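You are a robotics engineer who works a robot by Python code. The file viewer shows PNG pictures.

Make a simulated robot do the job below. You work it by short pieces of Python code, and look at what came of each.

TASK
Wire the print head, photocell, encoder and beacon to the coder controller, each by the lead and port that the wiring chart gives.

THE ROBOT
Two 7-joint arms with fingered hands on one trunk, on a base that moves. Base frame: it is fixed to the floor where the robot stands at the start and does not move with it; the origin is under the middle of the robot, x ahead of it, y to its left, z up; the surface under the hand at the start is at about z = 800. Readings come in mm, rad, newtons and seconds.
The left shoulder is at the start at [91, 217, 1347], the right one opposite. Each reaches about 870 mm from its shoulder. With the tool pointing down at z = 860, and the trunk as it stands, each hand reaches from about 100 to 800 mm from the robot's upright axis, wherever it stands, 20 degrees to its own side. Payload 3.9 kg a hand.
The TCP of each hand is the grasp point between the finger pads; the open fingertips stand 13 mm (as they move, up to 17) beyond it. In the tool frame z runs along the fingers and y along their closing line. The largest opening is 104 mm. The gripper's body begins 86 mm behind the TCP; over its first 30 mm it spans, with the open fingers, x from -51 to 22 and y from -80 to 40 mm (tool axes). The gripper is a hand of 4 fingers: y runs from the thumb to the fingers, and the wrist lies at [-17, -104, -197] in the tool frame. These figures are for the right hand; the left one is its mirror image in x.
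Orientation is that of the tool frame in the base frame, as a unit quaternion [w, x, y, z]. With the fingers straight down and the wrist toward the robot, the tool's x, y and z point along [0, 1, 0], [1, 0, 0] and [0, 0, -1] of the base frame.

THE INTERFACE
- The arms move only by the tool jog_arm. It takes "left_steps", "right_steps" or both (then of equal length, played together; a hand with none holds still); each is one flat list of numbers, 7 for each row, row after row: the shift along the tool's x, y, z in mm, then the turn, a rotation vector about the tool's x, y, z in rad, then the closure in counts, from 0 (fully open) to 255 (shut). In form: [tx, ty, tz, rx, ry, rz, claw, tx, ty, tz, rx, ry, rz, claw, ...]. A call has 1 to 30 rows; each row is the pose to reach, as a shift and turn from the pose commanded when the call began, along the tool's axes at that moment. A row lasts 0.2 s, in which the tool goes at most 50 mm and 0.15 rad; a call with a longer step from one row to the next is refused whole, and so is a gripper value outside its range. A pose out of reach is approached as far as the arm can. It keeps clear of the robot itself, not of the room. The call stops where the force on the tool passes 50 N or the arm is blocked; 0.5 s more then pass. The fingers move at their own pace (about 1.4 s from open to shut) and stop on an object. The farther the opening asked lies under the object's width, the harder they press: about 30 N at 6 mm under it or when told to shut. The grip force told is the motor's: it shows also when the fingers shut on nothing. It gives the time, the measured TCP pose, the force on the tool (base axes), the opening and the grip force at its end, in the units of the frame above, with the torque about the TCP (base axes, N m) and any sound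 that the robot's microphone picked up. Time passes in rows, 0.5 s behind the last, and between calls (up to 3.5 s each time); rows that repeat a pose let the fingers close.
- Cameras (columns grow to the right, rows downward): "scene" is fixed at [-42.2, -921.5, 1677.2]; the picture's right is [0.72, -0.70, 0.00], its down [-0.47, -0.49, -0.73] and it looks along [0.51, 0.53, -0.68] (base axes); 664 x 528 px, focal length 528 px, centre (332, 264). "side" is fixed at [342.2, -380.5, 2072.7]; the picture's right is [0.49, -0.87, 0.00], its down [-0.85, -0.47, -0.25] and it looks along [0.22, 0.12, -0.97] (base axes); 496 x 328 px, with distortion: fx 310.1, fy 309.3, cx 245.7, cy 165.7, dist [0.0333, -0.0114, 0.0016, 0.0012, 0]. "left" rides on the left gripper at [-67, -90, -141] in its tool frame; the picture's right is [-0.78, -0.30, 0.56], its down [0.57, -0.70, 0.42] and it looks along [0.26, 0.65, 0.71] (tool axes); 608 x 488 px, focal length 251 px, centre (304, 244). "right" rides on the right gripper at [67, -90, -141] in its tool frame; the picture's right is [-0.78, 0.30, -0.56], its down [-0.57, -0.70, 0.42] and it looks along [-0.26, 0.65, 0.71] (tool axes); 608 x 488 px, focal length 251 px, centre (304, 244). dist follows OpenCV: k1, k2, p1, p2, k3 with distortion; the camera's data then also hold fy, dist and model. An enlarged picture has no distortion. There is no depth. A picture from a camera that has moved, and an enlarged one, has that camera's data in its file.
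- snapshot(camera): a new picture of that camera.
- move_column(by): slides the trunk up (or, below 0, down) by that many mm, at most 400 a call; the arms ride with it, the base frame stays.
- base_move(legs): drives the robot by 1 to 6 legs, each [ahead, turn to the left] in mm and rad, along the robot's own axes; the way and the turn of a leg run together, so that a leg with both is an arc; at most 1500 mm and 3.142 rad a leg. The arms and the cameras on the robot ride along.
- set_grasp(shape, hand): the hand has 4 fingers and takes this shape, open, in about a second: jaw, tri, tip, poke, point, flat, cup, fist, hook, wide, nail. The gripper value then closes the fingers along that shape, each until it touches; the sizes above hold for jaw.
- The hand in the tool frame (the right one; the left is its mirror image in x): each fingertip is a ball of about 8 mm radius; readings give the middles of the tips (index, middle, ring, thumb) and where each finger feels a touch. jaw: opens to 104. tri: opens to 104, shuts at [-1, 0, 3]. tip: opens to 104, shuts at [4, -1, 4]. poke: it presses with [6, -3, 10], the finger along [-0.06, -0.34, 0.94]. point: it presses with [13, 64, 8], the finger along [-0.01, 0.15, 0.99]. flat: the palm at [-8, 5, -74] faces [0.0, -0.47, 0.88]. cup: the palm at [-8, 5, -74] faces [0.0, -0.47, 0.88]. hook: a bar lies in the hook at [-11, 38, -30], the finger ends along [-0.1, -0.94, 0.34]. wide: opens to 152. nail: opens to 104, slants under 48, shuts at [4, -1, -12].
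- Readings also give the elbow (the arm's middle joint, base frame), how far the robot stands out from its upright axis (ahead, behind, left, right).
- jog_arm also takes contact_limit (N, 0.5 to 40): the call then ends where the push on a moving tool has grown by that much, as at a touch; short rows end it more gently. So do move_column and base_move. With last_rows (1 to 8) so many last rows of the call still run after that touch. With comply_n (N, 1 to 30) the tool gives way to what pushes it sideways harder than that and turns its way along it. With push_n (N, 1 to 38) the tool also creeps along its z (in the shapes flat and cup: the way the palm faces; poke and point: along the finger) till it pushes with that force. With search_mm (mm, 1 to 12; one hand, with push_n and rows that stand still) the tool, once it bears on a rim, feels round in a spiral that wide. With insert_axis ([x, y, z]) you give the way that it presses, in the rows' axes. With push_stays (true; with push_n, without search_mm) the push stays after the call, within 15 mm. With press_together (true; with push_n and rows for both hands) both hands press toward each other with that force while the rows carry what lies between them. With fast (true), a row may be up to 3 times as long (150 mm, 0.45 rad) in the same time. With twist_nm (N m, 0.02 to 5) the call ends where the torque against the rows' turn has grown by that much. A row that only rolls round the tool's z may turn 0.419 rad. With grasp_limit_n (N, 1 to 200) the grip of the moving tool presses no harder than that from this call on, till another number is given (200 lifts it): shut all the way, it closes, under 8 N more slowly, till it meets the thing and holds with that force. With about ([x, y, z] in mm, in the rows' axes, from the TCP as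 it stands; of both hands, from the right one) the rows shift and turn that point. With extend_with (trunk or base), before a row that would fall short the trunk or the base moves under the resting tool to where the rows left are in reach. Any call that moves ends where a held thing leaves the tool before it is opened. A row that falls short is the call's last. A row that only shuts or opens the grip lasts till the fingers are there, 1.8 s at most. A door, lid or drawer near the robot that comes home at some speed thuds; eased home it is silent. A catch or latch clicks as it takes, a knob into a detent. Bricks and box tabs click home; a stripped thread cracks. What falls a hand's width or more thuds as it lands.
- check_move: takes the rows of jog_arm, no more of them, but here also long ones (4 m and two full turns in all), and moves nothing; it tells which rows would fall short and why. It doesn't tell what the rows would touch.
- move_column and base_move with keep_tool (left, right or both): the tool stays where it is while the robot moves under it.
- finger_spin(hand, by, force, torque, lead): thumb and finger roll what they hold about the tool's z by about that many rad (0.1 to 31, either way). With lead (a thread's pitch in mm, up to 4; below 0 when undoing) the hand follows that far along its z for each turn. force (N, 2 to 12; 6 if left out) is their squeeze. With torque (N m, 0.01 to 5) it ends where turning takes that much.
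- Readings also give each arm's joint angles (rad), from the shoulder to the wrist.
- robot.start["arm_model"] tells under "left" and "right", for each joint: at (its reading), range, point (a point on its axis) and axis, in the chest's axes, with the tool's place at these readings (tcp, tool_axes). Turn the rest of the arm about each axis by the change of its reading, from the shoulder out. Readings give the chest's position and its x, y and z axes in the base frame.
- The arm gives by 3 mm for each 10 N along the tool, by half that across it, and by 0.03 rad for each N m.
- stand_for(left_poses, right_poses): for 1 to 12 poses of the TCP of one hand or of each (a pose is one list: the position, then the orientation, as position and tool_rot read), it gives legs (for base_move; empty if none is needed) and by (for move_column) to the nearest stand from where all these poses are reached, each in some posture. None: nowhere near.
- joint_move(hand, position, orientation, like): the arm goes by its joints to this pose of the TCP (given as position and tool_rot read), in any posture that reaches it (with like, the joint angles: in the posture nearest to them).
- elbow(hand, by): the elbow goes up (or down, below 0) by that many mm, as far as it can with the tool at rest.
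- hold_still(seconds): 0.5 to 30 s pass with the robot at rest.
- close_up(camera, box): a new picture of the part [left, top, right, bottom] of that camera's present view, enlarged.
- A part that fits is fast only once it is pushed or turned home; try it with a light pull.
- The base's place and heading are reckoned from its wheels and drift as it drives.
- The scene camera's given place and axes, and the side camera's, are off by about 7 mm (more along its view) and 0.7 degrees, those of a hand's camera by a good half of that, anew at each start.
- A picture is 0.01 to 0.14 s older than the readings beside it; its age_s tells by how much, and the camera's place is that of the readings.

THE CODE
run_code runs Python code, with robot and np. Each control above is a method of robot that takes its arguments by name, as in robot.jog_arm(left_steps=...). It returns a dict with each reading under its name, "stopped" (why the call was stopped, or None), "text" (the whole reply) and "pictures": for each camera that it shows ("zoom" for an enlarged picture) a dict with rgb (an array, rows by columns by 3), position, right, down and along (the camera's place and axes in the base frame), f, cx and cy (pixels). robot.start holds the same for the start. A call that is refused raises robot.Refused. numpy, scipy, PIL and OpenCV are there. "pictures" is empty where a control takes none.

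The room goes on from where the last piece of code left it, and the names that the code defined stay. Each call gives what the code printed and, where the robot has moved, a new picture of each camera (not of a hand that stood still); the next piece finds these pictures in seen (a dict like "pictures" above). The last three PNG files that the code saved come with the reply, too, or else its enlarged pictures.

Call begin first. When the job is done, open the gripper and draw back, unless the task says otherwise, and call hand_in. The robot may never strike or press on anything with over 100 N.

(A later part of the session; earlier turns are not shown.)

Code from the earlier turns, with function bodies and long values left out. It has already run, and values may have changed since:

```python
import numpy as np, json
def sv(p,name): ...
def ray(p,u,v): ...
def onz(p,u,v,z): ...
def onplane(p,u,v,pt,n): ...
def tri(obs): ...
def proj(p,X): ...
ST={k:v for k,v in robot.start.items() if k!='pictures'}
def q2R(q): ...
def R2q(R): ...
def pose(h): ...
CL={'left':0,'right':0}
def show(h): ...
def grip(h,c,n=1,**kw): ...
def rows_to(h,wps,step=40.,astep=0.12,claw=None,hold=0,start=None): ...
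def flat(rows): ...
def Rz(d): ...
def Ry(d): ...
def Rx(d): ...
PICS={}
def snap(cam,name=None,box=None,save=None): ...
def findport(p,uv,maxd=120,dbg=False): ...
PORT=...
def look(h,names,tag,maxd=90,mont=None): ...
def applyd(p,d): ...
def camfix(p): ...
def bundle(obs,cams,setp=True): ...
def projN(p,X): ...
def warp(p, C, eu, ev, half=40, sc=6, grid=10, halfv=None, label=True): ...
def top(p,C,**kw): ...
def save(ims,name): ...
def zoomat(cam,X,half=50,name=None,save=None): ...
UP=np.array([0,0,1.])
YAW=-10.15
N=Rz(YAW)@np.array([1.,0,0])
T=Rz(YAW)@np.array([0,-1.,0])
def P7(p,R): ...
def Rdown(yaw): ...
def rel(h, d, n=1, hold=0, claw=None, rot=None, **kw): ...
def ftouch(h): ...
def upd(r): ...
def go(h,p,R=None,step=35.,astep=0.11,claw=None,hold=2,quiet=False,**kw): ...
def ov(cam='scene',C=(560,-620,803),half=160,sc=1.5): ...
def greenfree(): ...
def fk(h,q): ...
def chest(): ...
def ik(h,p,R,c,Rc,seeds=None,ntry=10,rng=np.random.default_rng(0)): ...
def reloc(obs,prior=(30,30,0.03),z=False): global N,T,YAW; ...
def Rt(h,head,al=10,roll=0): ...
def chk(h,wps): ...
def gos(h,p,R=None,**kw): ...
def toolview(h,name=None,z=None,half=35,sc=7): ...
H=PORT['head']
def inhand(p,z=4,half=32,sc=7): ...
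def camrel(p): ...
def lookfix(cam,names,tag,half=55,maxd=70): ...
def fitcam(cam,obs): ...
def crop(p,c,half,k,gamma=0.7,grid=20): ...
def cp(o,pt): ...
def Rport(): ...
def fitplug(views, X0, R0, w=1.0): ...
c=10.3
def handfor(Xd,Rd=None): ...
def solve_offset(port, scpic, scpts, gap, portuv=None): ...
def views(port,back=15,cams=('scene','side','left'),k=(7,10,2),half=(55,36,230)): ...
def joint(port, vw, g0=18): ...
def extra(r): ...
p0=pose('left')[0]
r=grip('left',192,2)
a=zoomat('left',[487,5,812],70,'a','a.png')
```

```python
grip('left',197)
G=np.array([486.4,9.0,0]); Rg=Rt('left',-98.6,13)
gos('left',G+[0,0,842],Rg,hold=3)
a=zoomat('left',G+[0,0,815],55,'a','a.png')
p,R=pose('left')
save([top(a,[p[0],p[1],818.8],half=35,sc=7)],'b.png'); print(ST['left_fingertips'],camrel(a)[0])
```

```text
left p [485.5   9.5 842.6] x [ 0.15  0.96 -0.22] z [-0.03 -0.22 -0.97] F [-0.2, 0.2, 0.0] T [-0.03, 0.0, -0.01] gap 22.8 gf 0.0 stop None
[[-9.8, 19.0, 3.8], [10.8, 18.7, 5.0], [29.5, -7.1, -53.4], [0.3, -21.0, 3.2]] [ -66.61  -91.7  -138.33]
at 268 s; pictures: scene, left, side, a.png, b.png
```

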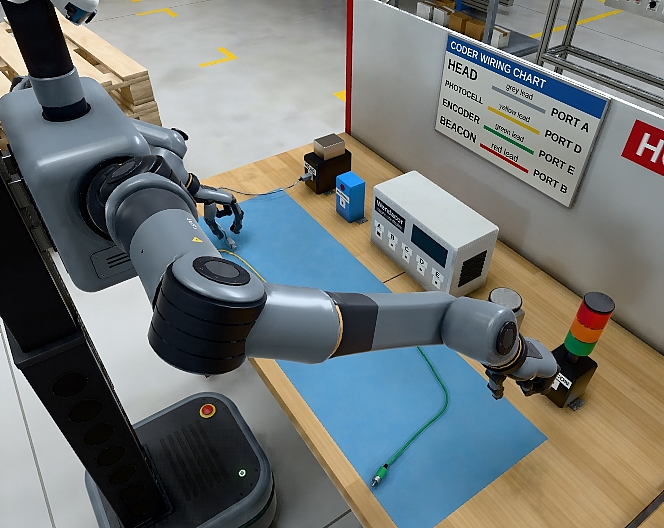

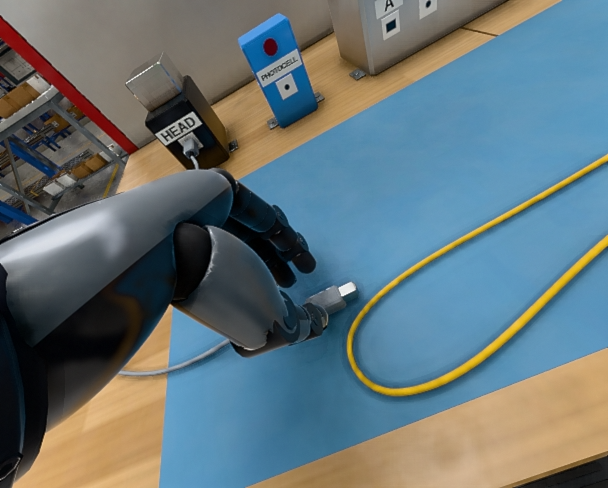

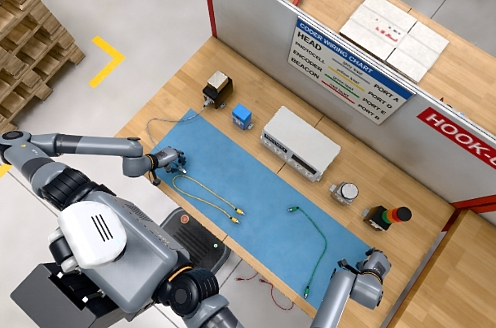

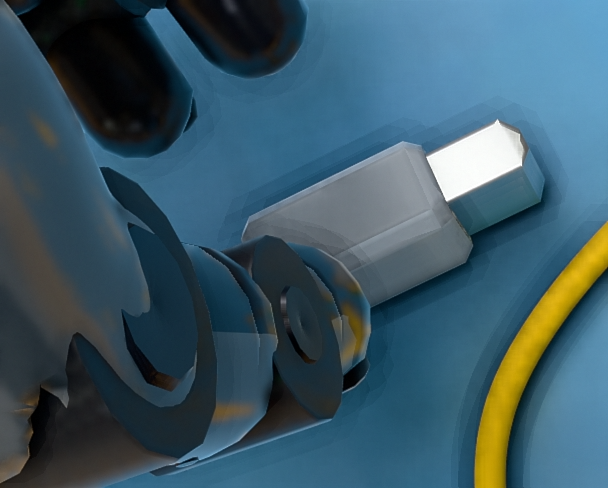

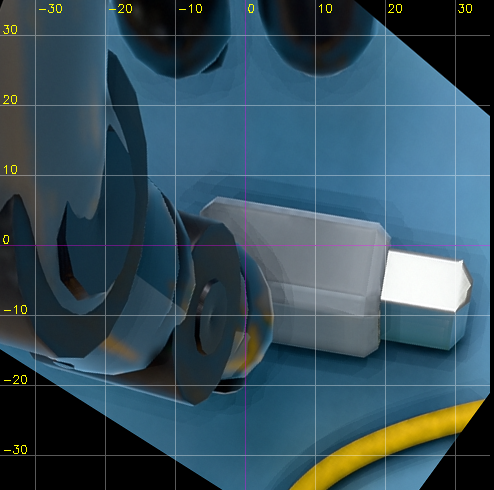

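```python
rel('left',[0,-1,-18],3)
rel('left',[0,0,-14],14,contact_limit=2.5)
rel('left',[0,0,0.7],1)
r=grip('left',255,2); show('left'); print(r['left_fingertips'],r.get('left_touch'))
rel('left',[25,0,40],8,hold=0)
A=PORT['A']
gos('left',[570,-60,875],Rt('left',-70,13,20),step=12,astep=0.07,hold=0)
snap('side',None,[120,70,300,220],'a.png');
```

```text
left p [485.4   8.4 823.2] x [ 0.15  0.96 -0.22] z [-0.03 -0.22 -0.97] F [0.7, 0.1, -0.3] T [-0.01, -0.02, 0.02] gap 22.8 gf 0.0 stop None
left p [485.8   8.1 815.7] x [ 0.15  0.96 -0.22] z [-0.03 -0.22 -0.98] F [-1.3, 0.9, 1.1] T [0.02, -0.01, 0.04] gap 23.5 gf 0.1 stop stopped in row 12 (left hand): the force on the tool changed by as much as was asked; the commanded pose now lies on the row's line, as far along as the tool got
    left_touch: [-, [15.9, 17.0, 11.9], -, -]
left p [485.7   8.1 816.1] x [ 0.15  0.96 -0.22] z [-0.03 -0.22 -0.98] F [-0.6, 0.3, 0.7] T [0.05, -0.01, 0.0] gap 23.6 gf 0.1 stop None
    left_touch: [-, [15.7, 17.0, 11.8], -, -]
left p [485.7   8.1 816. ] x [ 0.15  0.96 -0.22] z [-0.03 -0.22 -0.97] F [0.2, 0.3, 1.2] T [-0.01, -0.02, 0.0] gap 7.4 gf 29.8 stop None
[[-7.4, 10.7, 3.0], [10.7, 10.5, 4.3], [30.3, -7.6, -58.1], [0.2, -12.6, 2.5]] [[-7.3, 5.9, 3.9], [9.2, 7.3, 4.5], None, [-0.2, -7.6, 3.1]]
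left p [511.5   7.4 855.2] x [ 0.15  0.96 -0.22] z [-0.03 -0.22 -0.97] F [0.1, -0.4, 0.6] T [0.03, 0.03, -0.01] gap 7.3 gf 21.0 stop None
    left_touch: [[-7.4, 6.9, 4.0], [8.4, 6.0, 3.9], -, [0.2, -8.5, 3.5]]
left p [568.8 -60.8 876.1] x [-0.41  0.89 -0.21] z [-0.24 -0.32 -0.92] F [-0.5, -0.9, 0.1] T [0.0, 0.03, -0.02] gap 7.3 gf 21.5 stop None
at 278 s; pictures: scene, left, side, a.png
```

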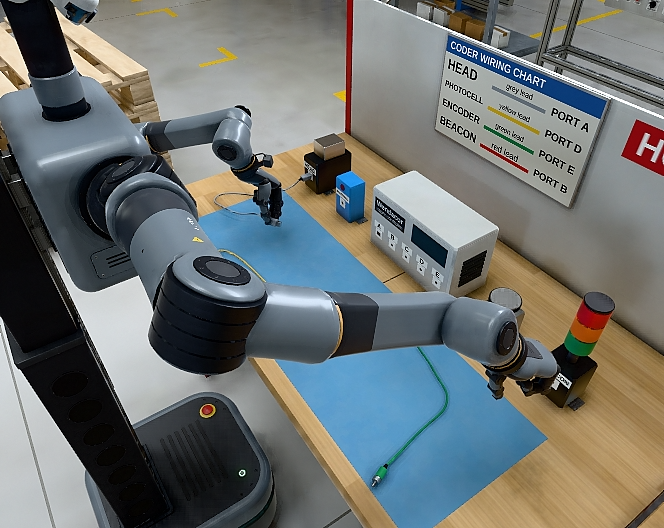

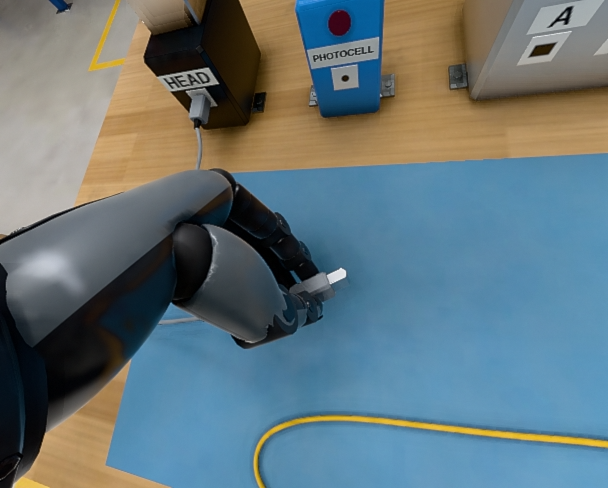

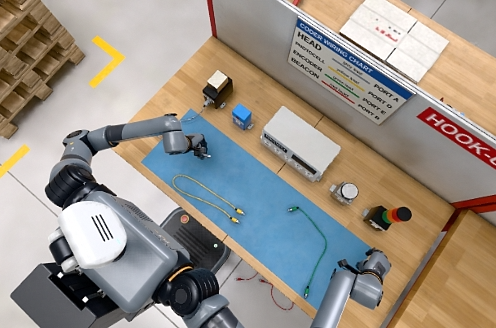

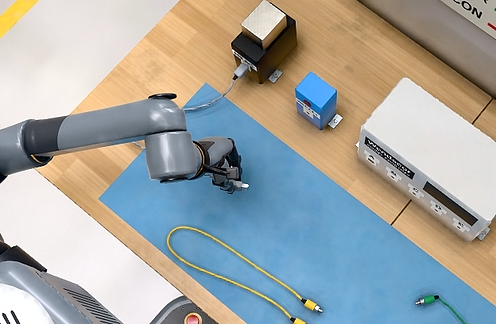

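```python
gos('left',A-N*180+UP*45,Rt('left',-35,13,55),step=12,astep=0.07,hold=0)
gos('left',A-N*105+UP*22,Rt('left',YAW,13,86),step=12,astep=0.07,hold=4)
print(ftouch('left'),ST['left_elbow'])
PICS['l']=zoomat('left',pose('left')[0]+pose('left')[1]@[-15,0,8],50); PICS['sc']=zoomat('scene',pose('left')[0]+N*20,55)
im,o1=crop(PICS['sc'],proj(camfix(PICS['sc']),pose('left')[0]+N*12),70,6);save([im],'a.png');print(o1)
im,o2=crop(PICS['l'],(290,230),210,2,grid=50);save([im],'b.png');print(o2)
zoomat('left',A,55,'lA','c.png');
```

```text
left p [ 563.5 -232.8  895.5] x [-0.9   0.41 -0.13] z [-0.28 -0.78 -0.56] F [-0.1, 0.5, -0.3] T [0.04, -0.01, 0.03] gap 7.3 gf 21.5 stop None
left p [ 637.1 -246.3  871.1] x [-1.   -0.06 -0.02] z [ 0.06 -1.   -0.07] F [-0.5, -0.7, 0.0] T [0.0, 0.0, 0.05] gap 7.5 gf 20.5 stop None
[[-8.4, 6.6, 3.4], [8.9, 5.9, 3.8], None, [-1.4, -8.1, 2.0]] [336.3, 144.7, 948.1]
(242, 216, 6)
(80, 62, 2)
at 284 s; pictures: scene, left, side, a.png, b.png, c.png
```

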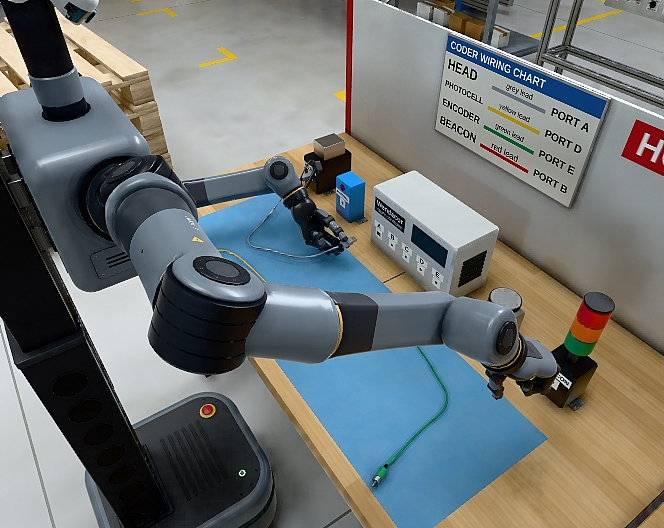

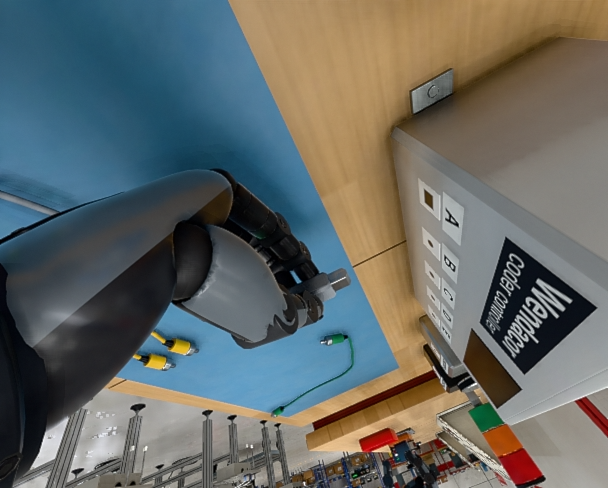

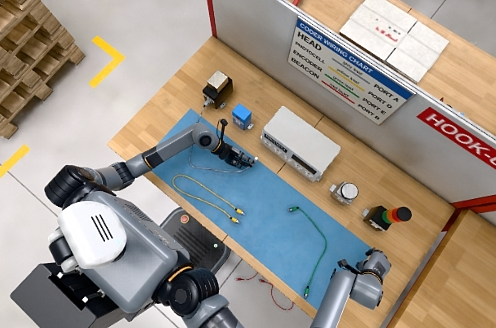

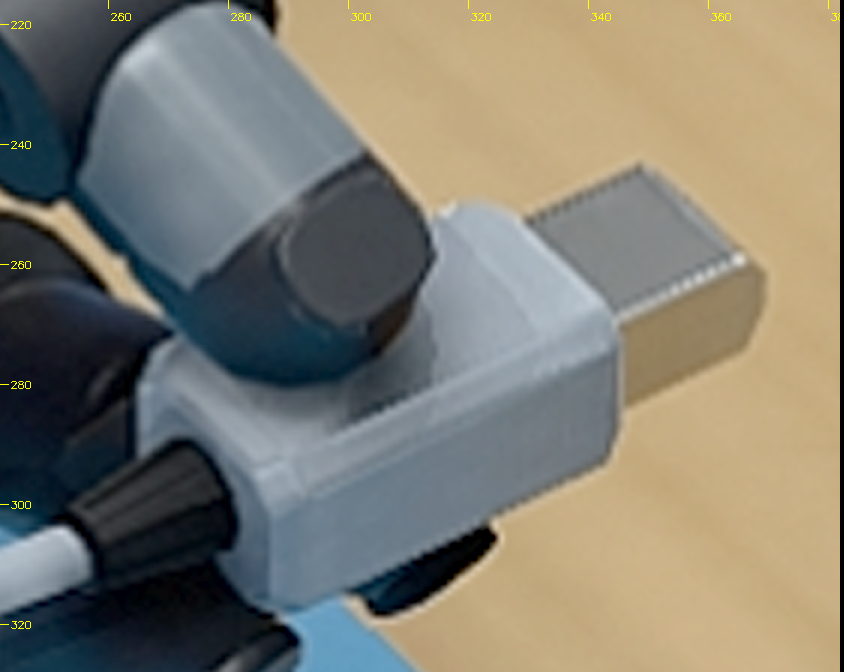

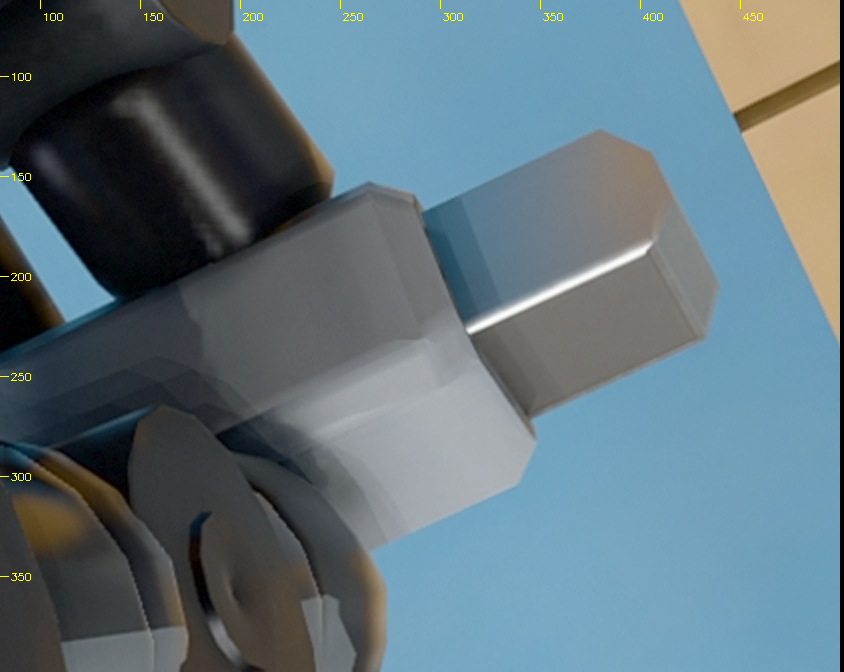

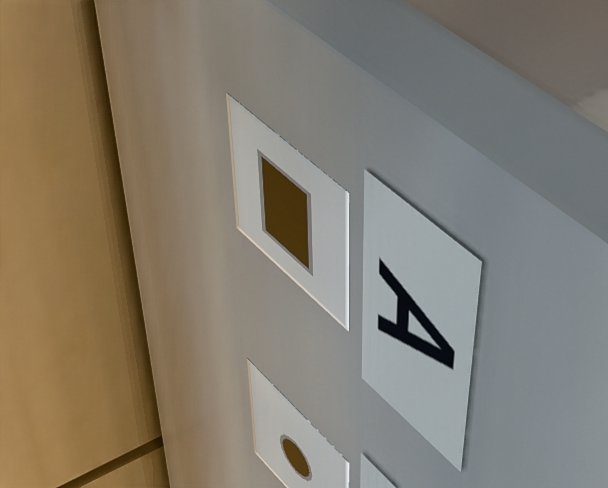

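```python
vl=(PICS['l'],[((c,6,-4),cp(o2,(600,129))),((c,6,4),cp(o2,(652,246))),((c,-6,4),cp(o2,(704,339))),((0,6,4),cp(o2,(469,332))),((0,6,-4),cp(o2,(425,211))),((0,-6,4),cp(o2,(534,418)))],[(cp(o2,(0,352)),cp(o2,(370,183))),(cp(o2,(372,551)),cp(o2,(517,486)))])
vs=(PICS['sc'],[((c,6,4),cp(o1,(643,162))),((c,-6,4),cp(o1,(744,259))),((c,-6,-4),cp(o1,(748,349))),((0,-6,4),cp(o1,(616,322)))],[(cp(o1,(310,608)),cp(o1,(606,463))),(cp(o1,(272,468)),cp(o1,(580,332)))])
X,Rp=fitplug([vl,vs],pose('left')[0]+N*19,Rport())
p,R=pose('left');INH=(R.T@(X-p),R.T@Rp);print(INH)
uv=findport(PICS['lA'],proj(camfix(PICS['lA']),A),80);print(uv,proj(camfix(PICS['lA']),A))
r=upd(robot.elbow(hand='left',by=130)); print(r['left_elbow'],r['stopped']); show('left')
ph,Rh=handfor(A); cam=ph+Rh@np.array([-67,-90,-141]); print('camera at the end: ahead,right,up',(cam-A)@N,(cam-A)@T,(cam-A)@UP)
print('knuckle z',(ph+Rh@np.array([10,48,-30]))[2],(ph+Rh@np.array([35,42,-85]))[2],(ph+Rh@np.array([-10,42,-85]))[2])
```

```text
X [ 655.53 -251.97  870.26] roll,pitch,yaw vs port [ 3.13 -2.03 -0.59] sd [1.04 0.36 0.37] off [ 2.06 -0.89] res [-0.6  0.  -0.1 -0.1 -0.4  1.4  1.2 -1.3  0.2 -0.7  0.   0.7 -0.5  0.  -0.4 -1.2  0.7  0.8 -1.2  0.5  0.4  0.2  1.5 -2.1  2.1 -0.9]
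(array([-18.07,   0.67,   6.75]), array([[-0.97, -0.24,  0.03],
       [-0.04,  0.01, -1.  ],
       [ 0.24, -0.97, -0.02]]))
[285.89 212.03] [302.25 244.13]
[466.3, 241.4, 1078.6] None
left p [ 635.6 -246.6  871.2] x [-1.   -0.06 -0.02] z [ 0.06 -1.   -0.07] F [-0.6, 0.3, 0.4] T [-0.04, 0.01, -0.02] gap 7.2 gf 21.2 stop None
camera at the end: ahead,right,up 15.660859347254378 -153.81904710911468 92.4218068342833
knuckle z 805.0117878294903 813.0262612669757 811.6271988912649
at 286 s; pictures: scene, side
```

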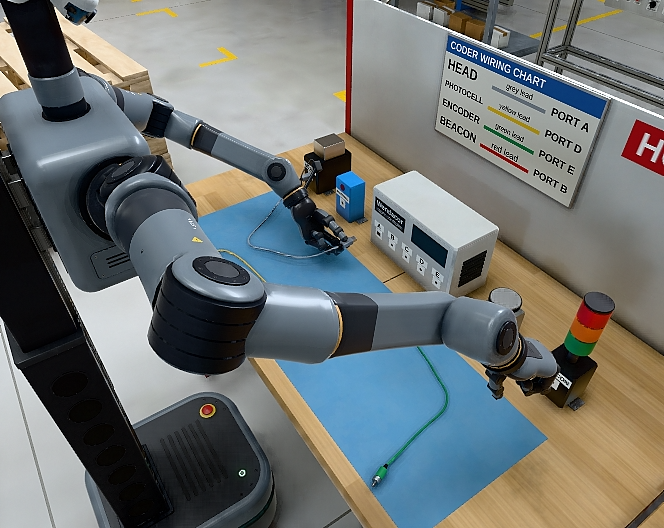

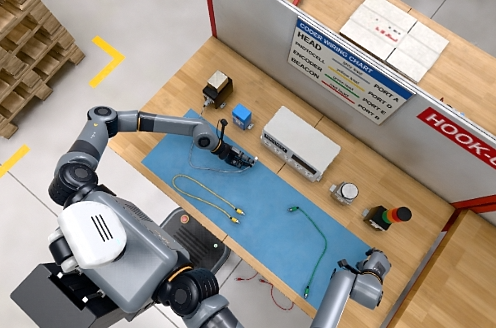

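```python
o_,d_=ray(camfix(PICS['lA']),*uv); Aest=o_+d_*((A-o_)@d_); print((Aest-A)@N,(Aest-A)@T,(Aest-A)[2])
Rd=Rport()@Rx(3)@Ry(1.5)
ph,Rh=handfor(Aest-N*60+UP*10,Rd); gos('left',ph,Rh,step=10,astep=0.05)
ph,Rh=handfor(Aest-N*24+UP*1,Rd); r=go('left',ph,Rh,step=4,hold=2,contact_limit=3)
print(ftouch('left'),ST['left_elbow'])
O=views('A',14,cams=('scene','side'))
zoomat('scene',PORT['photo']+UP*50-N*20,55,'a','c.png');
```

```text
0.1409673878805615 -2.9898443554132665 -3.375404178270969
left p [ 662.4 -245.9  859.6] x [-1.   -0.07  0.04] z [ 0.06 -0.99 -0.08] F [0.0, 0.7, 1.2] T [0.0, 0.01, 0.0] gap 7.2 gf 21.3 stop None
left p [ 701.4 -254.3  850.6] x [-1.   -0.07  0.04] z [ 0.07 -0.99 -0.08] F [0.0, -0.1, 0.3] T [-0.02, 0.0, -0.01] gap 7.4 gf 20.6 stop None
[[-8.0, 6.0, 3.3], [8.6, 6.2, 4.3], None, [-0.7, -7.5, 3.1]] [474.1, 197.9, 1061.6]
{'scene': (277, 218, 7), 'side': (213, 133, 10)}
at 290 s; pictures: scene, left, side, a.png, b.png, c.png
```

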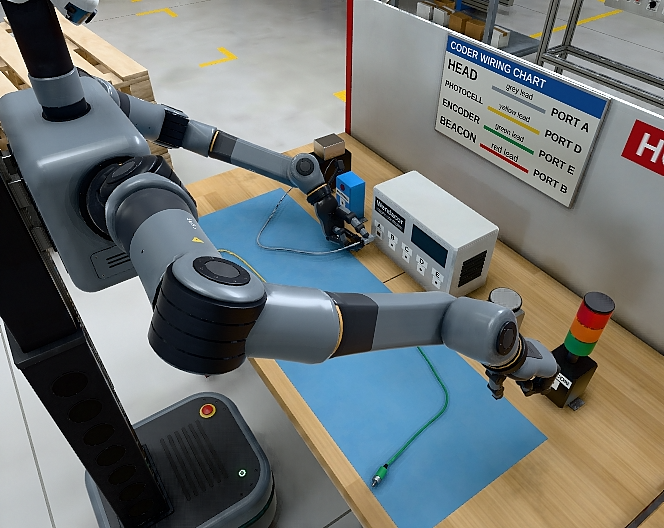

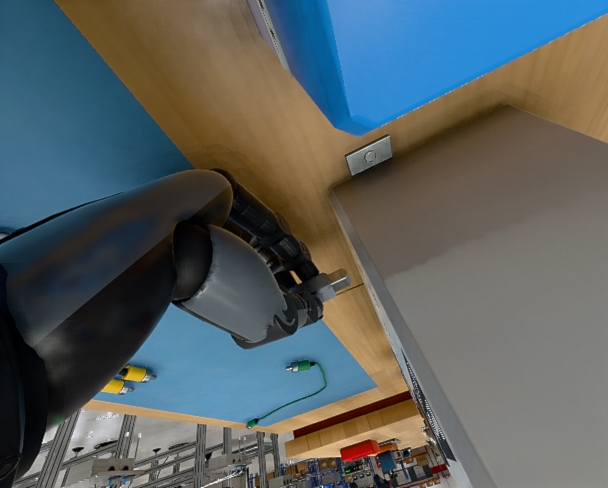

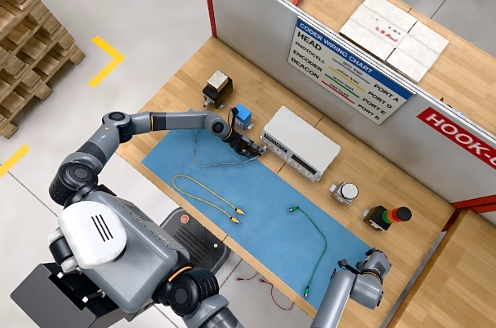

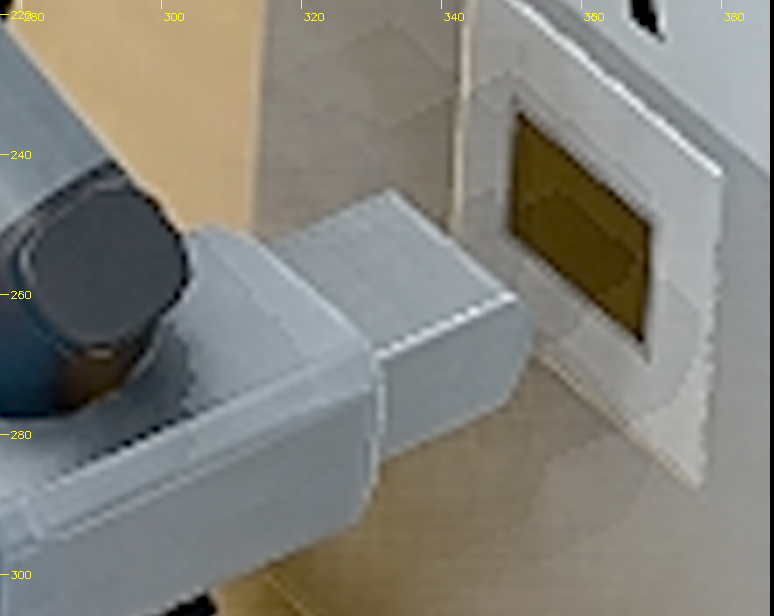

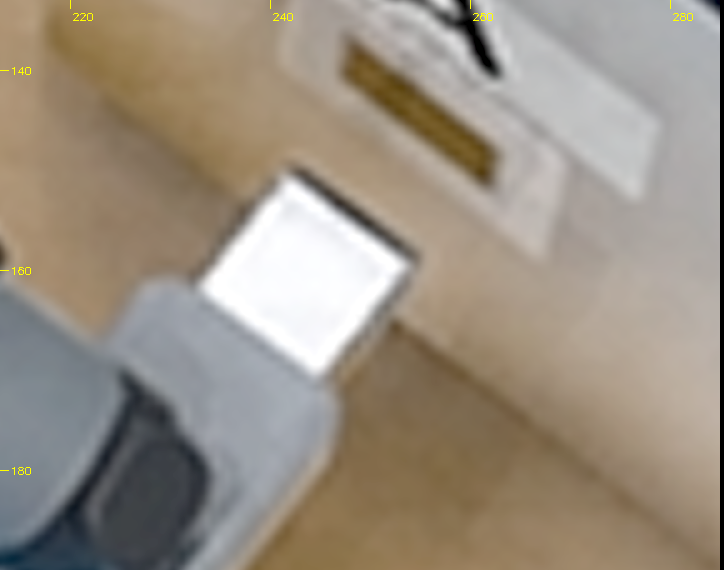

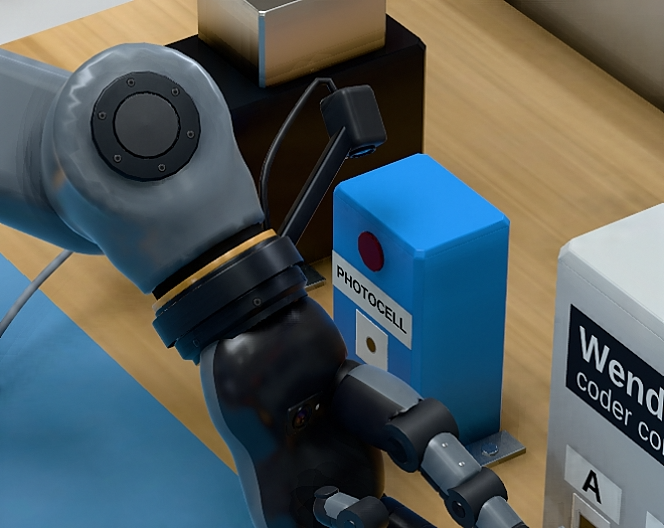

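```python
o=O['scene'];v1=(PICS['scene'],[((0,0,0),cp(o,(581,227)))],[((c,6,4),cp(o,(391,188))),((c,-6,4),cp(o,(514,293))),((c,-6,-4),cp(o,(512,400))),((0,-6,4),cp(o,(378,358)))],0.3)
o=O['side'];v2=(PICS['side'],[((0,0,0),cp(o,(420,114)))],[((c,6,4),cp(o,(288,174))),((c,-6,4),cp(o,(412,267))),((0,-6,4),cp(o,(318,380))),((0,6,4),cp(o,(196,288)))],0.4)
x=joint('A',[v1,v2])
print(findport(PICS['scene'],proj(camfix(PICS['scene']),A),20),cp(O['scene'],(581,227)),findport(PICS['side'],cp(O['side'],(420,114)),20),cp(O['side'],(420,114)))
```

```text
ahead,left,up [-21.39  -1.87   1.38] res [ 0.2 -0.3  0.7  0.2 -0.3  0.1 -0.4  0.  -1.2 -0.5  0.7  1.3  1.2  0.6 -1.  -1.4]
[359.53 250.44] [360.   250.43] None [255.  144.4]
at 290 s; pictures: none, as the robot has not moved
```

```python
rel('left',-T*1.7-UP*1.0+N*6,4,hold=3,contact_limit=3)
O=views('A',10,cams=('scene','side'))
```

```text
left p [ 707.5 -254.5  849.7] x [-1.   -0.07  0.04] z [ 0.07 -0.99 -0.08] F [-0.1, 0.1, 0.1] T [-0.02, -0.03, -0.01] gap 7.4 gf 20.2 stop None
    left_mean force: [-0.2, 0.35, -0.35]
    left_touch: [[-8.0, 6.1, 4.0], [9.4, 5.9, 4.3], -, [-0.9, -9.0, 3.5]]
{'scene': (279, 221, 7), 'side': (210, 132, 10)}
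at 291 s; pictures: scene, left, side, a.png, b.png
```

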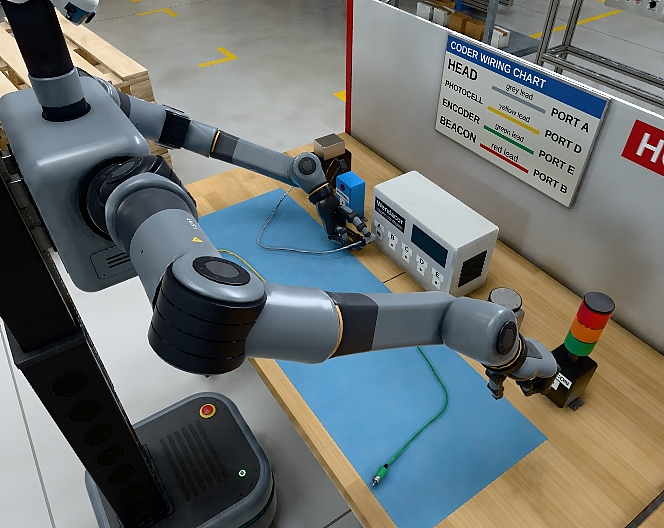

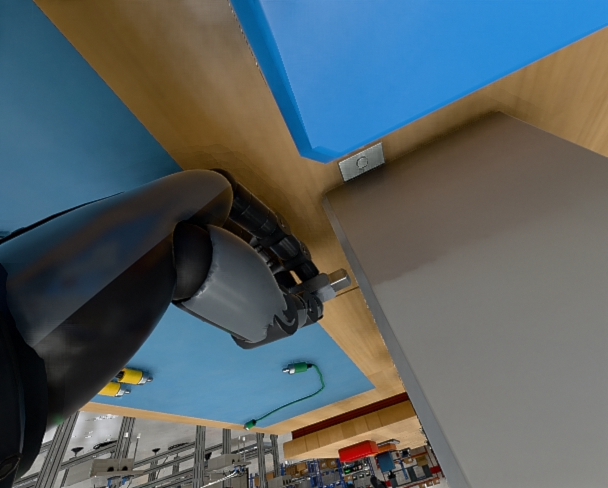

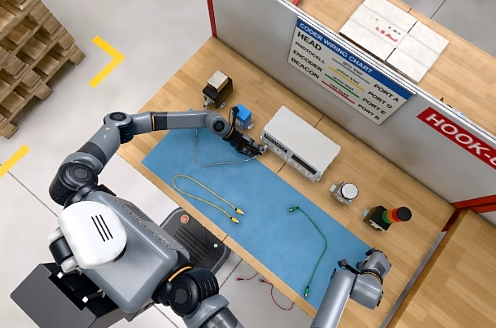

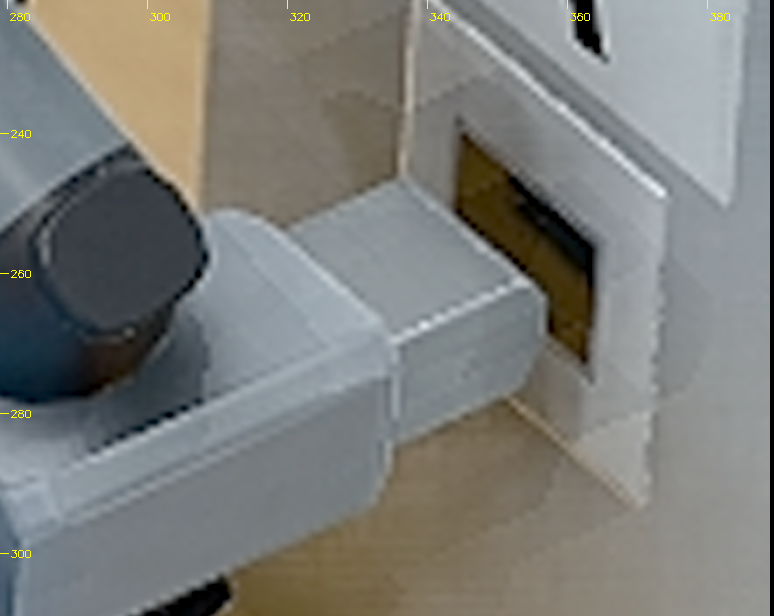

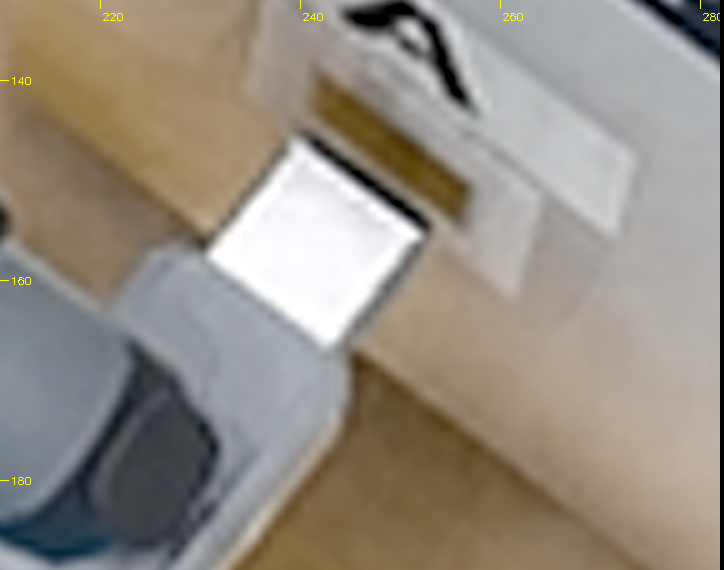

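```python
o=O['scene'];v1=(PICS['scene'],[((0,0,0),cp(o,(523,248)))],[((c,6,4),cp(o,(403,175))),((c,-6,4),cp(o,(527,279))),((c,-6,-4),cp(o,(525,387))),((0,-6,4),cp(o,(391,344)))],0.3)
o=O['side'];v2=(PICS['side'],[((0,0,0),cp(o,(391,148)))],[((c,6,4),cp(o,(299,140))),((c,-6,4),cp(o,(424,234))),((0,-6,4),cp(o,(329,349))),((0,6,4),cp(o,(207,256)))],0.4)
x=joint('A',[v1,v2])
if np.abs(x[1:]).max()<2:
    rel('left',T*(x[1]+0.2)-UP*(x[2]-0.2)+N*1,2,hold=1)
    p0=pose('left')[0]
    r=rel('left',N*15,15,contact_limit=5)
    print('advance',(pose('left')[0]-p0)@N, extra(r))
    O=views('A',10,cams=('scene','side'))
```

```text
ahead,left,up [-15.38  -0.89   0.53] res [ 0.3 -0.3  0.7  0.3 -0.4 -0.  -0.3  0.  -1.3 -0.5  0.9  1.4  1.3  0.7 -1.4 -1.4]
left p [ 707.7 -253.4  849.6] x [-1.   -0.07  0.04] z [ 0.06 -0.99 -0.08] F [0.0, -0.6, 0.9] T [0.0, -0.01, -0.01] gap 7.4 gf 20.7 stop None
    left_touch: [[-7.6, 6.2, 3.4], [8.8, 6.1, 3.9], -, [-1.0, -8.0, 2.6]]
left p [ 717.1 -254.   848.4] x [-1.   -0.07  0.04] z [ 0.06 -0.99 -0.08] F [-0.3, -0.7, -0.2] T [-0.03, -0.01, 0.01] gap 5.8 gf 30.4 stop stopped in row 13 (left hand): the force on the tool changed by as much as was asked; the commanded pose now lies on the row's line, as far along as the tool got
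    left_touch: [[-7.1, 4.3, 4.7], [9.0, 6.5, 3.8], -, [0.3, -7.6, 2.8]]
advance 9.361551674071233 ['time_s: 295.2', "stopped in row 13 (left hand): the force on the tool changed by as much as was asked; the commanded pose now lies on the row's line, as far along as the tool got"]
{'scene': (279, 221, 7), 'side': (210, 132, 10)}
at 295 s; pictures: scene, left, side, a.png, b.png
```

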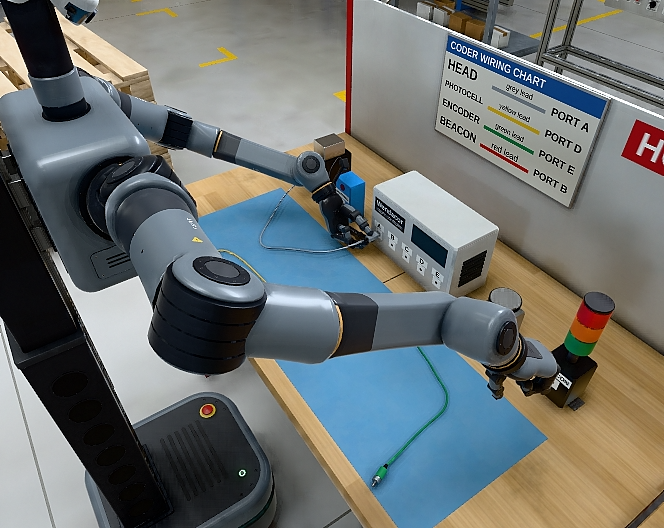

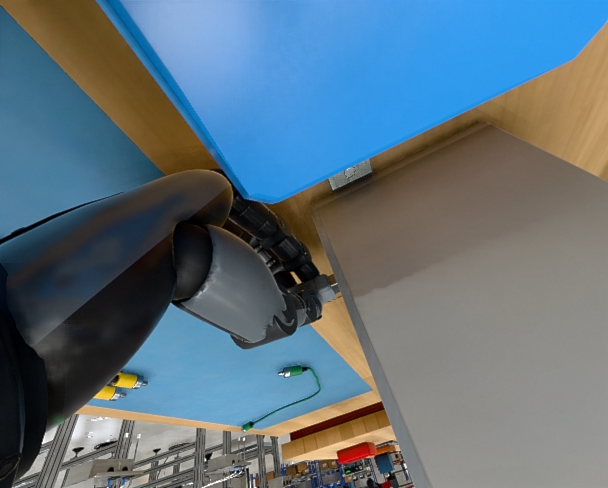

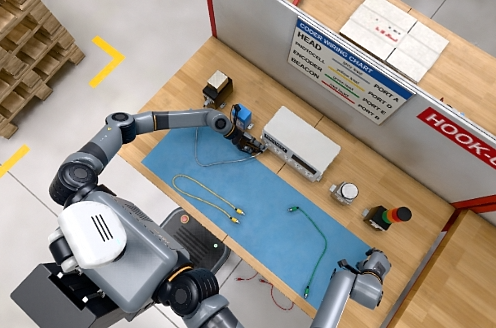

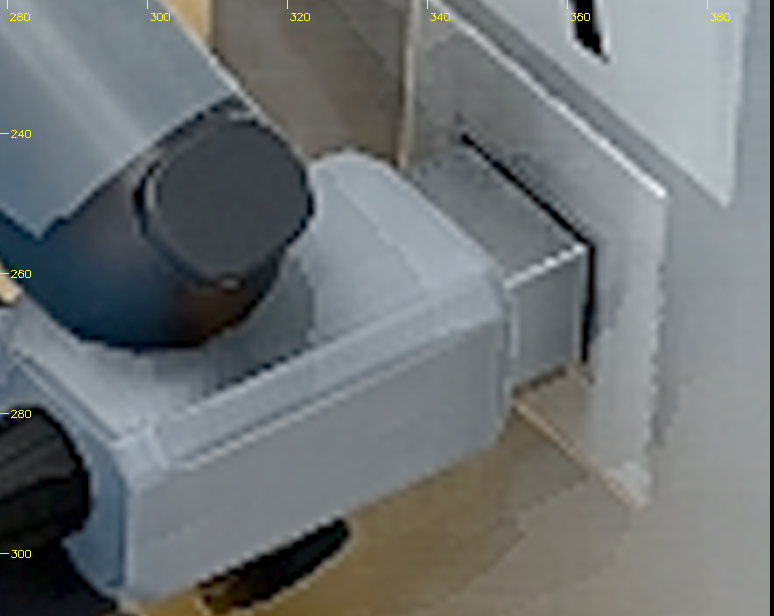

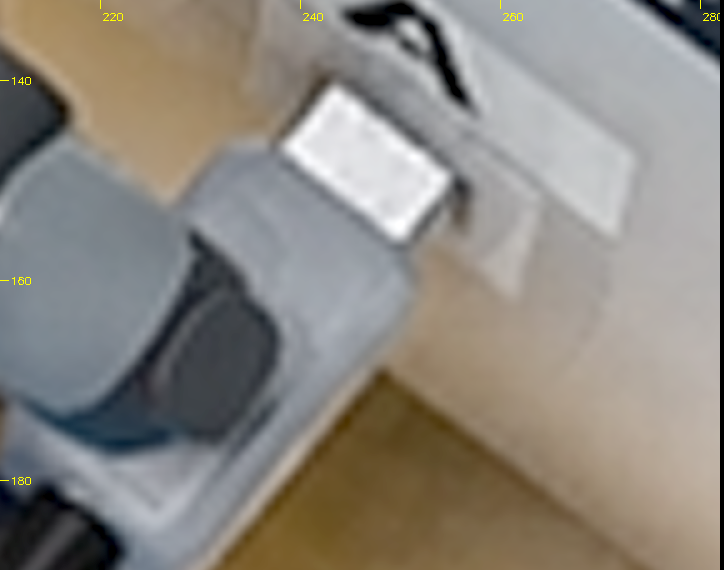

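```python
p0=pose('left')[0]
r=rel('left',N*20+T*0.6+UP*1.0,20,contact_limit=22)
print('advance',(pose('left')[0]-p0)@N,extra(r))
O=views('A',10,cams=('scene','side'))
```

```text
left p [ 724.9 -255.   849.5] x [-1.   -0.06  0.05] z [ 0.06 -0.99 -0.08] F [-5.4, 2.3, -0.3] T [0.02, 0.02, 0.0] gap 6.4 gf 30.2 stop stopped in row 20 (left hand): the force on the tool changed by as much as was asked; the commanded pose now lies on the row's line, as far along as the tool got
    left_touch: [[-7.4, 6.2, 4.0], [10.2, 7.1, 3.5], -, [1.1, -7.9, 3.8]]
    heard: snap
advance 7.855208892951098 ['time_s: 300.0', 'heard: snap', "stopped in row 20 (left hand): the force on the tool changed by as much as was asked; the commanded pose now lies on the row's line, as far along as the tool got"]
{'scene': (279, 221, 7), 'side': (210, 132, 10)}
at 300 s; pictures: scene, left, side, a.png, b.png
```

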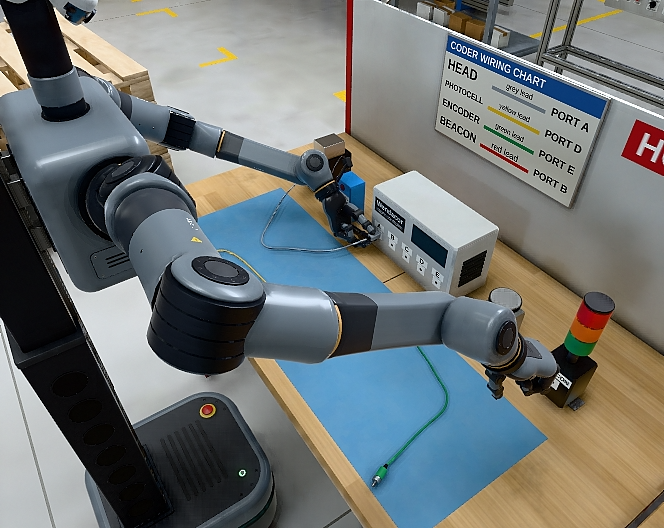

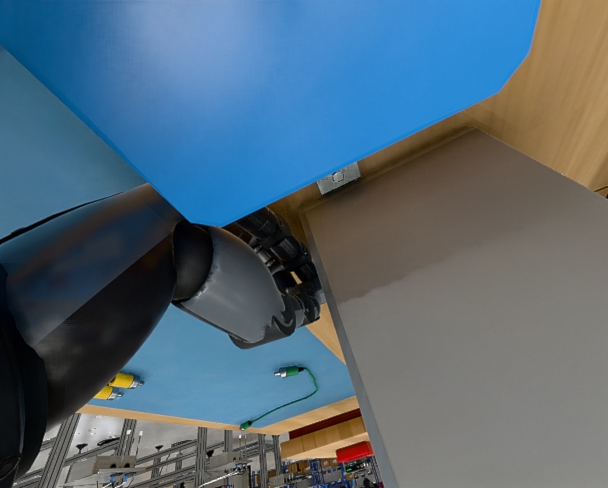

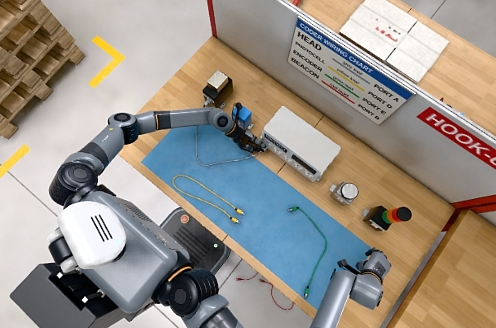

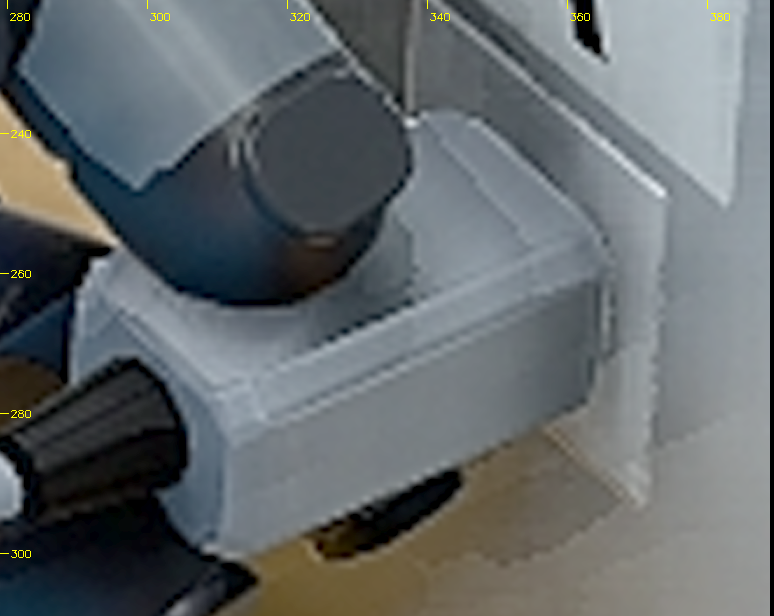

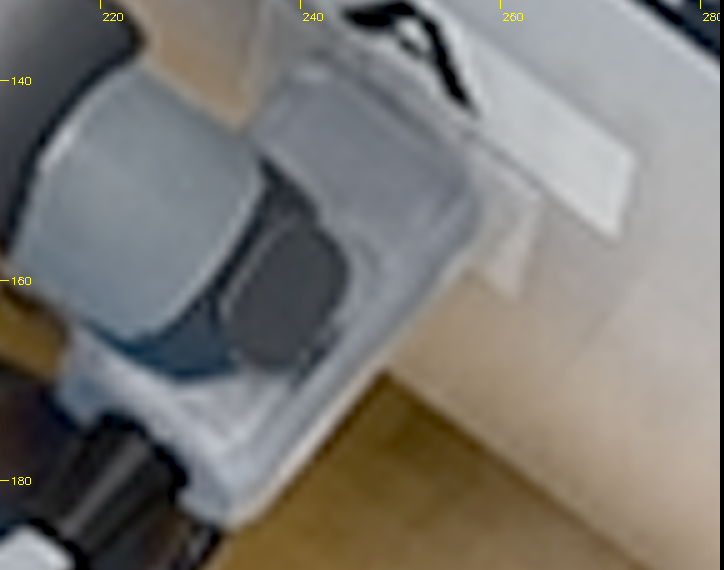

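```python
def pulltest(h,n=3.5):
    f0=np.array(ST[h+'_contact_force'])@N; p0=pose(h)[0]
    for i in range(8):
        p,R=pose(h); dt=R.T@(-N*0.9)
        r=upd(robot.jog_arm(**{h+'_steps':flat([list(dt)+[0,0,0,CL[h]]]*4)}))
        f=np.array(r.get(h+'_mean force',r[h+'_contact_force']))@N
        if f>n or 'heard' in r['text']: break
    print('pull',round(f,1),'N after',i+1,'steps; moved',((pose(h)[0]-p0)@N).round(1),extra(r))
    rel(h,N*(0.9*(i+1)-0.5)*0.6,2,hold=1)
pulltest('left')
rel('left',UP*3-N*1,2,claw=204,hold=3)
print(ST['left_fingertips'])
O=views('A',10,cams=('scene','side'))
```

```text
pull 4.7 N after 5 steps; moved 0.4 ['time_s: 304.4']
left p [ 725.7 -254.9  849. ] x [-1.   -0.07  0.05] z [ 0.06 -0.99 -0.08] F [-0.1, -0.5, -1.2] T [0.04, 0.06, -0.04] gap 6.3 gf 29.9 stop None
    left_touch: [[-7.8, 6.1, 2.9], [9.8, 7.7, 2.6], -, [1.8, -8.3, 2.1]]
left p [ 724.  -254.6  853.8] x [-1.   -0.07  0.04] z [ 0.07 -0.99 -0.07] F [-0.4, -0.1, -0.4] T [-0.01, 0.01, 0.01] gap 22.8 gf 0.0 stop None
    left_mean force: [-0.34, 0.21, -0.95]
[[-8.1, 19.2, 2.8], [11.2, 18.3, 4.4], [30.2, -6.6, -55.1], [0.4, -18.9, 3.6]]
{'scene': (279, 221, 7), 'side': (210, 132, 10)}
at 307 s; pictures: scene, left, side, a.png, b.png
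```

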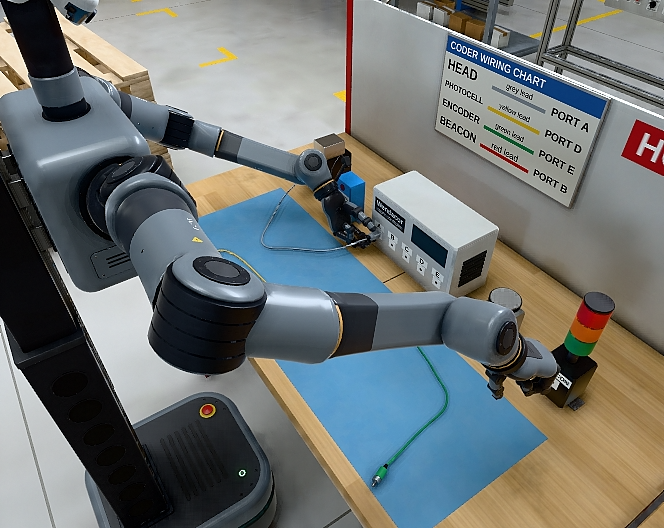

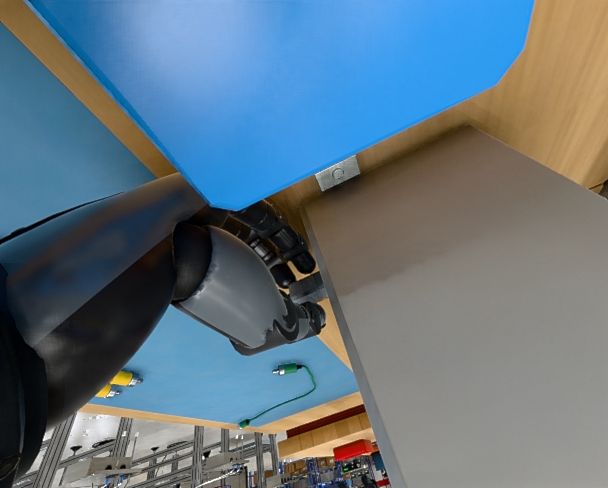

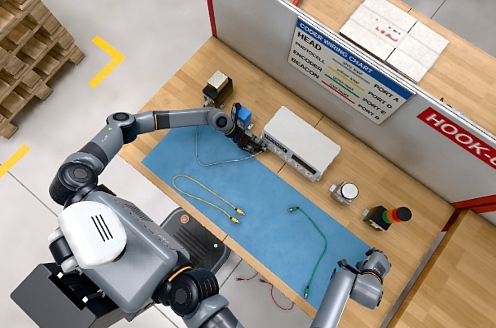

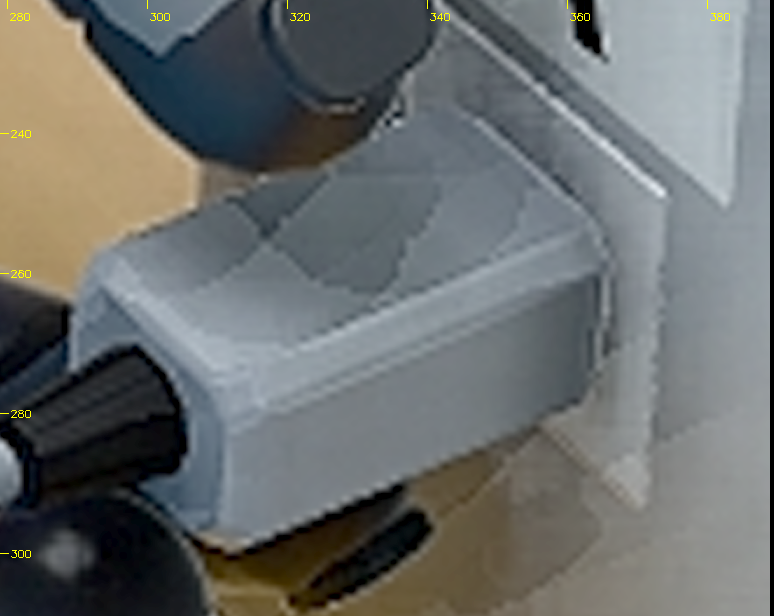

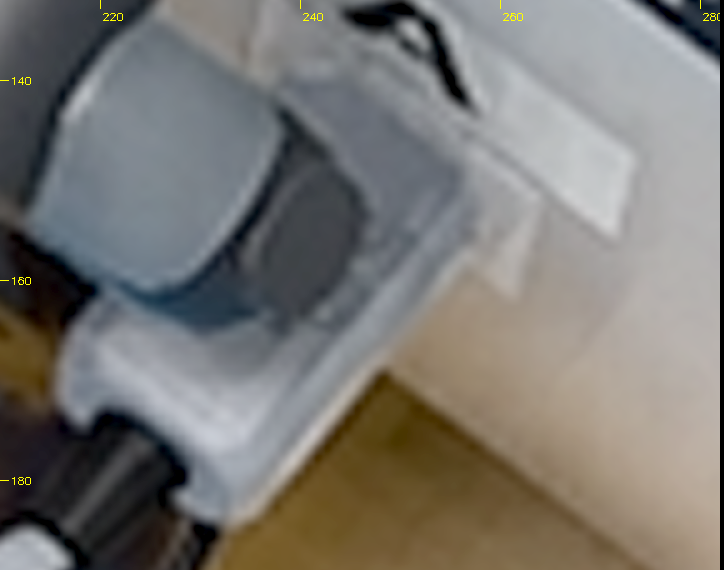

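```python
rel('left',-T*28+UP*2-N*8,6,contact_limit=5)
rel('left',UP*50-N*12,6,contact_limit=5)
rel('left',UP*50-N*40,3)
snap('scene',None,[230,130,400,280],'a.png')
for w in [[([560,-230,950],Rt('left',-55,10,40)),([470,-270,900],Rt('left',-90,10)),([452,-293,815],Rt('left',-90,10))],
          [([560,-230,950],Rt('left',-55,10,40)),([470,-270,900],Rt('left',-90,10)),([412,-293,815],Rt('left',-90,10))]]:
    print(chk('left',w))
for roll in(0,30,60,85):
    print(roll,'D',chk('left',[(PORT['D']-N*100+UP*50,Rt('left',YAW,10,roll)),(PORT['D']-N*18,Rt('left',YAW,10,roll))]))
    print(roll,'photo',chk('left',[(PORT['photo']-N*100+UP*50,Rt('left',YAW,10,roll)),(PORT['photo']-N*18,Rt('left',YAW,10,roll))]))
```

```text
left p [ 721.4 -225.9  854.4] x [-1.   -0.07  0.04] z [ 0.07 -0.99 -0.08] F [0.0, 0.3, -0.4] T [0.04, 0.0, 0.0] gap 22.8 gf 0.1 stop None
left p [ 708.4 -224.8  905. ] x [-1.   -0.07  0.04] z [ 0.07 -0.99 -0.08] F [-0.2, 0.0, 0.7] T [-0.02, 0.02, 0.02] gap 22.8 gf 0.0 stop None
left p [ 670.  -217.8  956.3] x [-1.   -0.07  0.04] z [ 0.07 -0.99 -0.08] F [0.2, -0.1, 1.0] T [0.04, 0.02, 0.01] gap 22.8 gf 0.0 stop None
every row is in reach
every row is in reach
0 D left hand would fall short: row 2, 3 (row 2: the arm would meet the robot's body; short by 34.0 mm and 0.244 rad; no clear posture reaches the last pose from here; with extend_with the robot looks for a place from which the rows are in reach)
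0 photo every row is in reach
30 D left hand would fall short: row 3 (row 3: the arm would meet the robot's body; short by 45.0 mm and 0.0 rad; the last pose is in reach with the trunk moved by -150.0 mm; with extend_with the robot looks for a place from which the rows are in reach)
30 photo every row is in reach
60 D every row is in reach
60 photo every row is in reach
85 D every row is in reach
85 photo every row is in reach
at 312 s; pictures: scene, left, side, a.png
```

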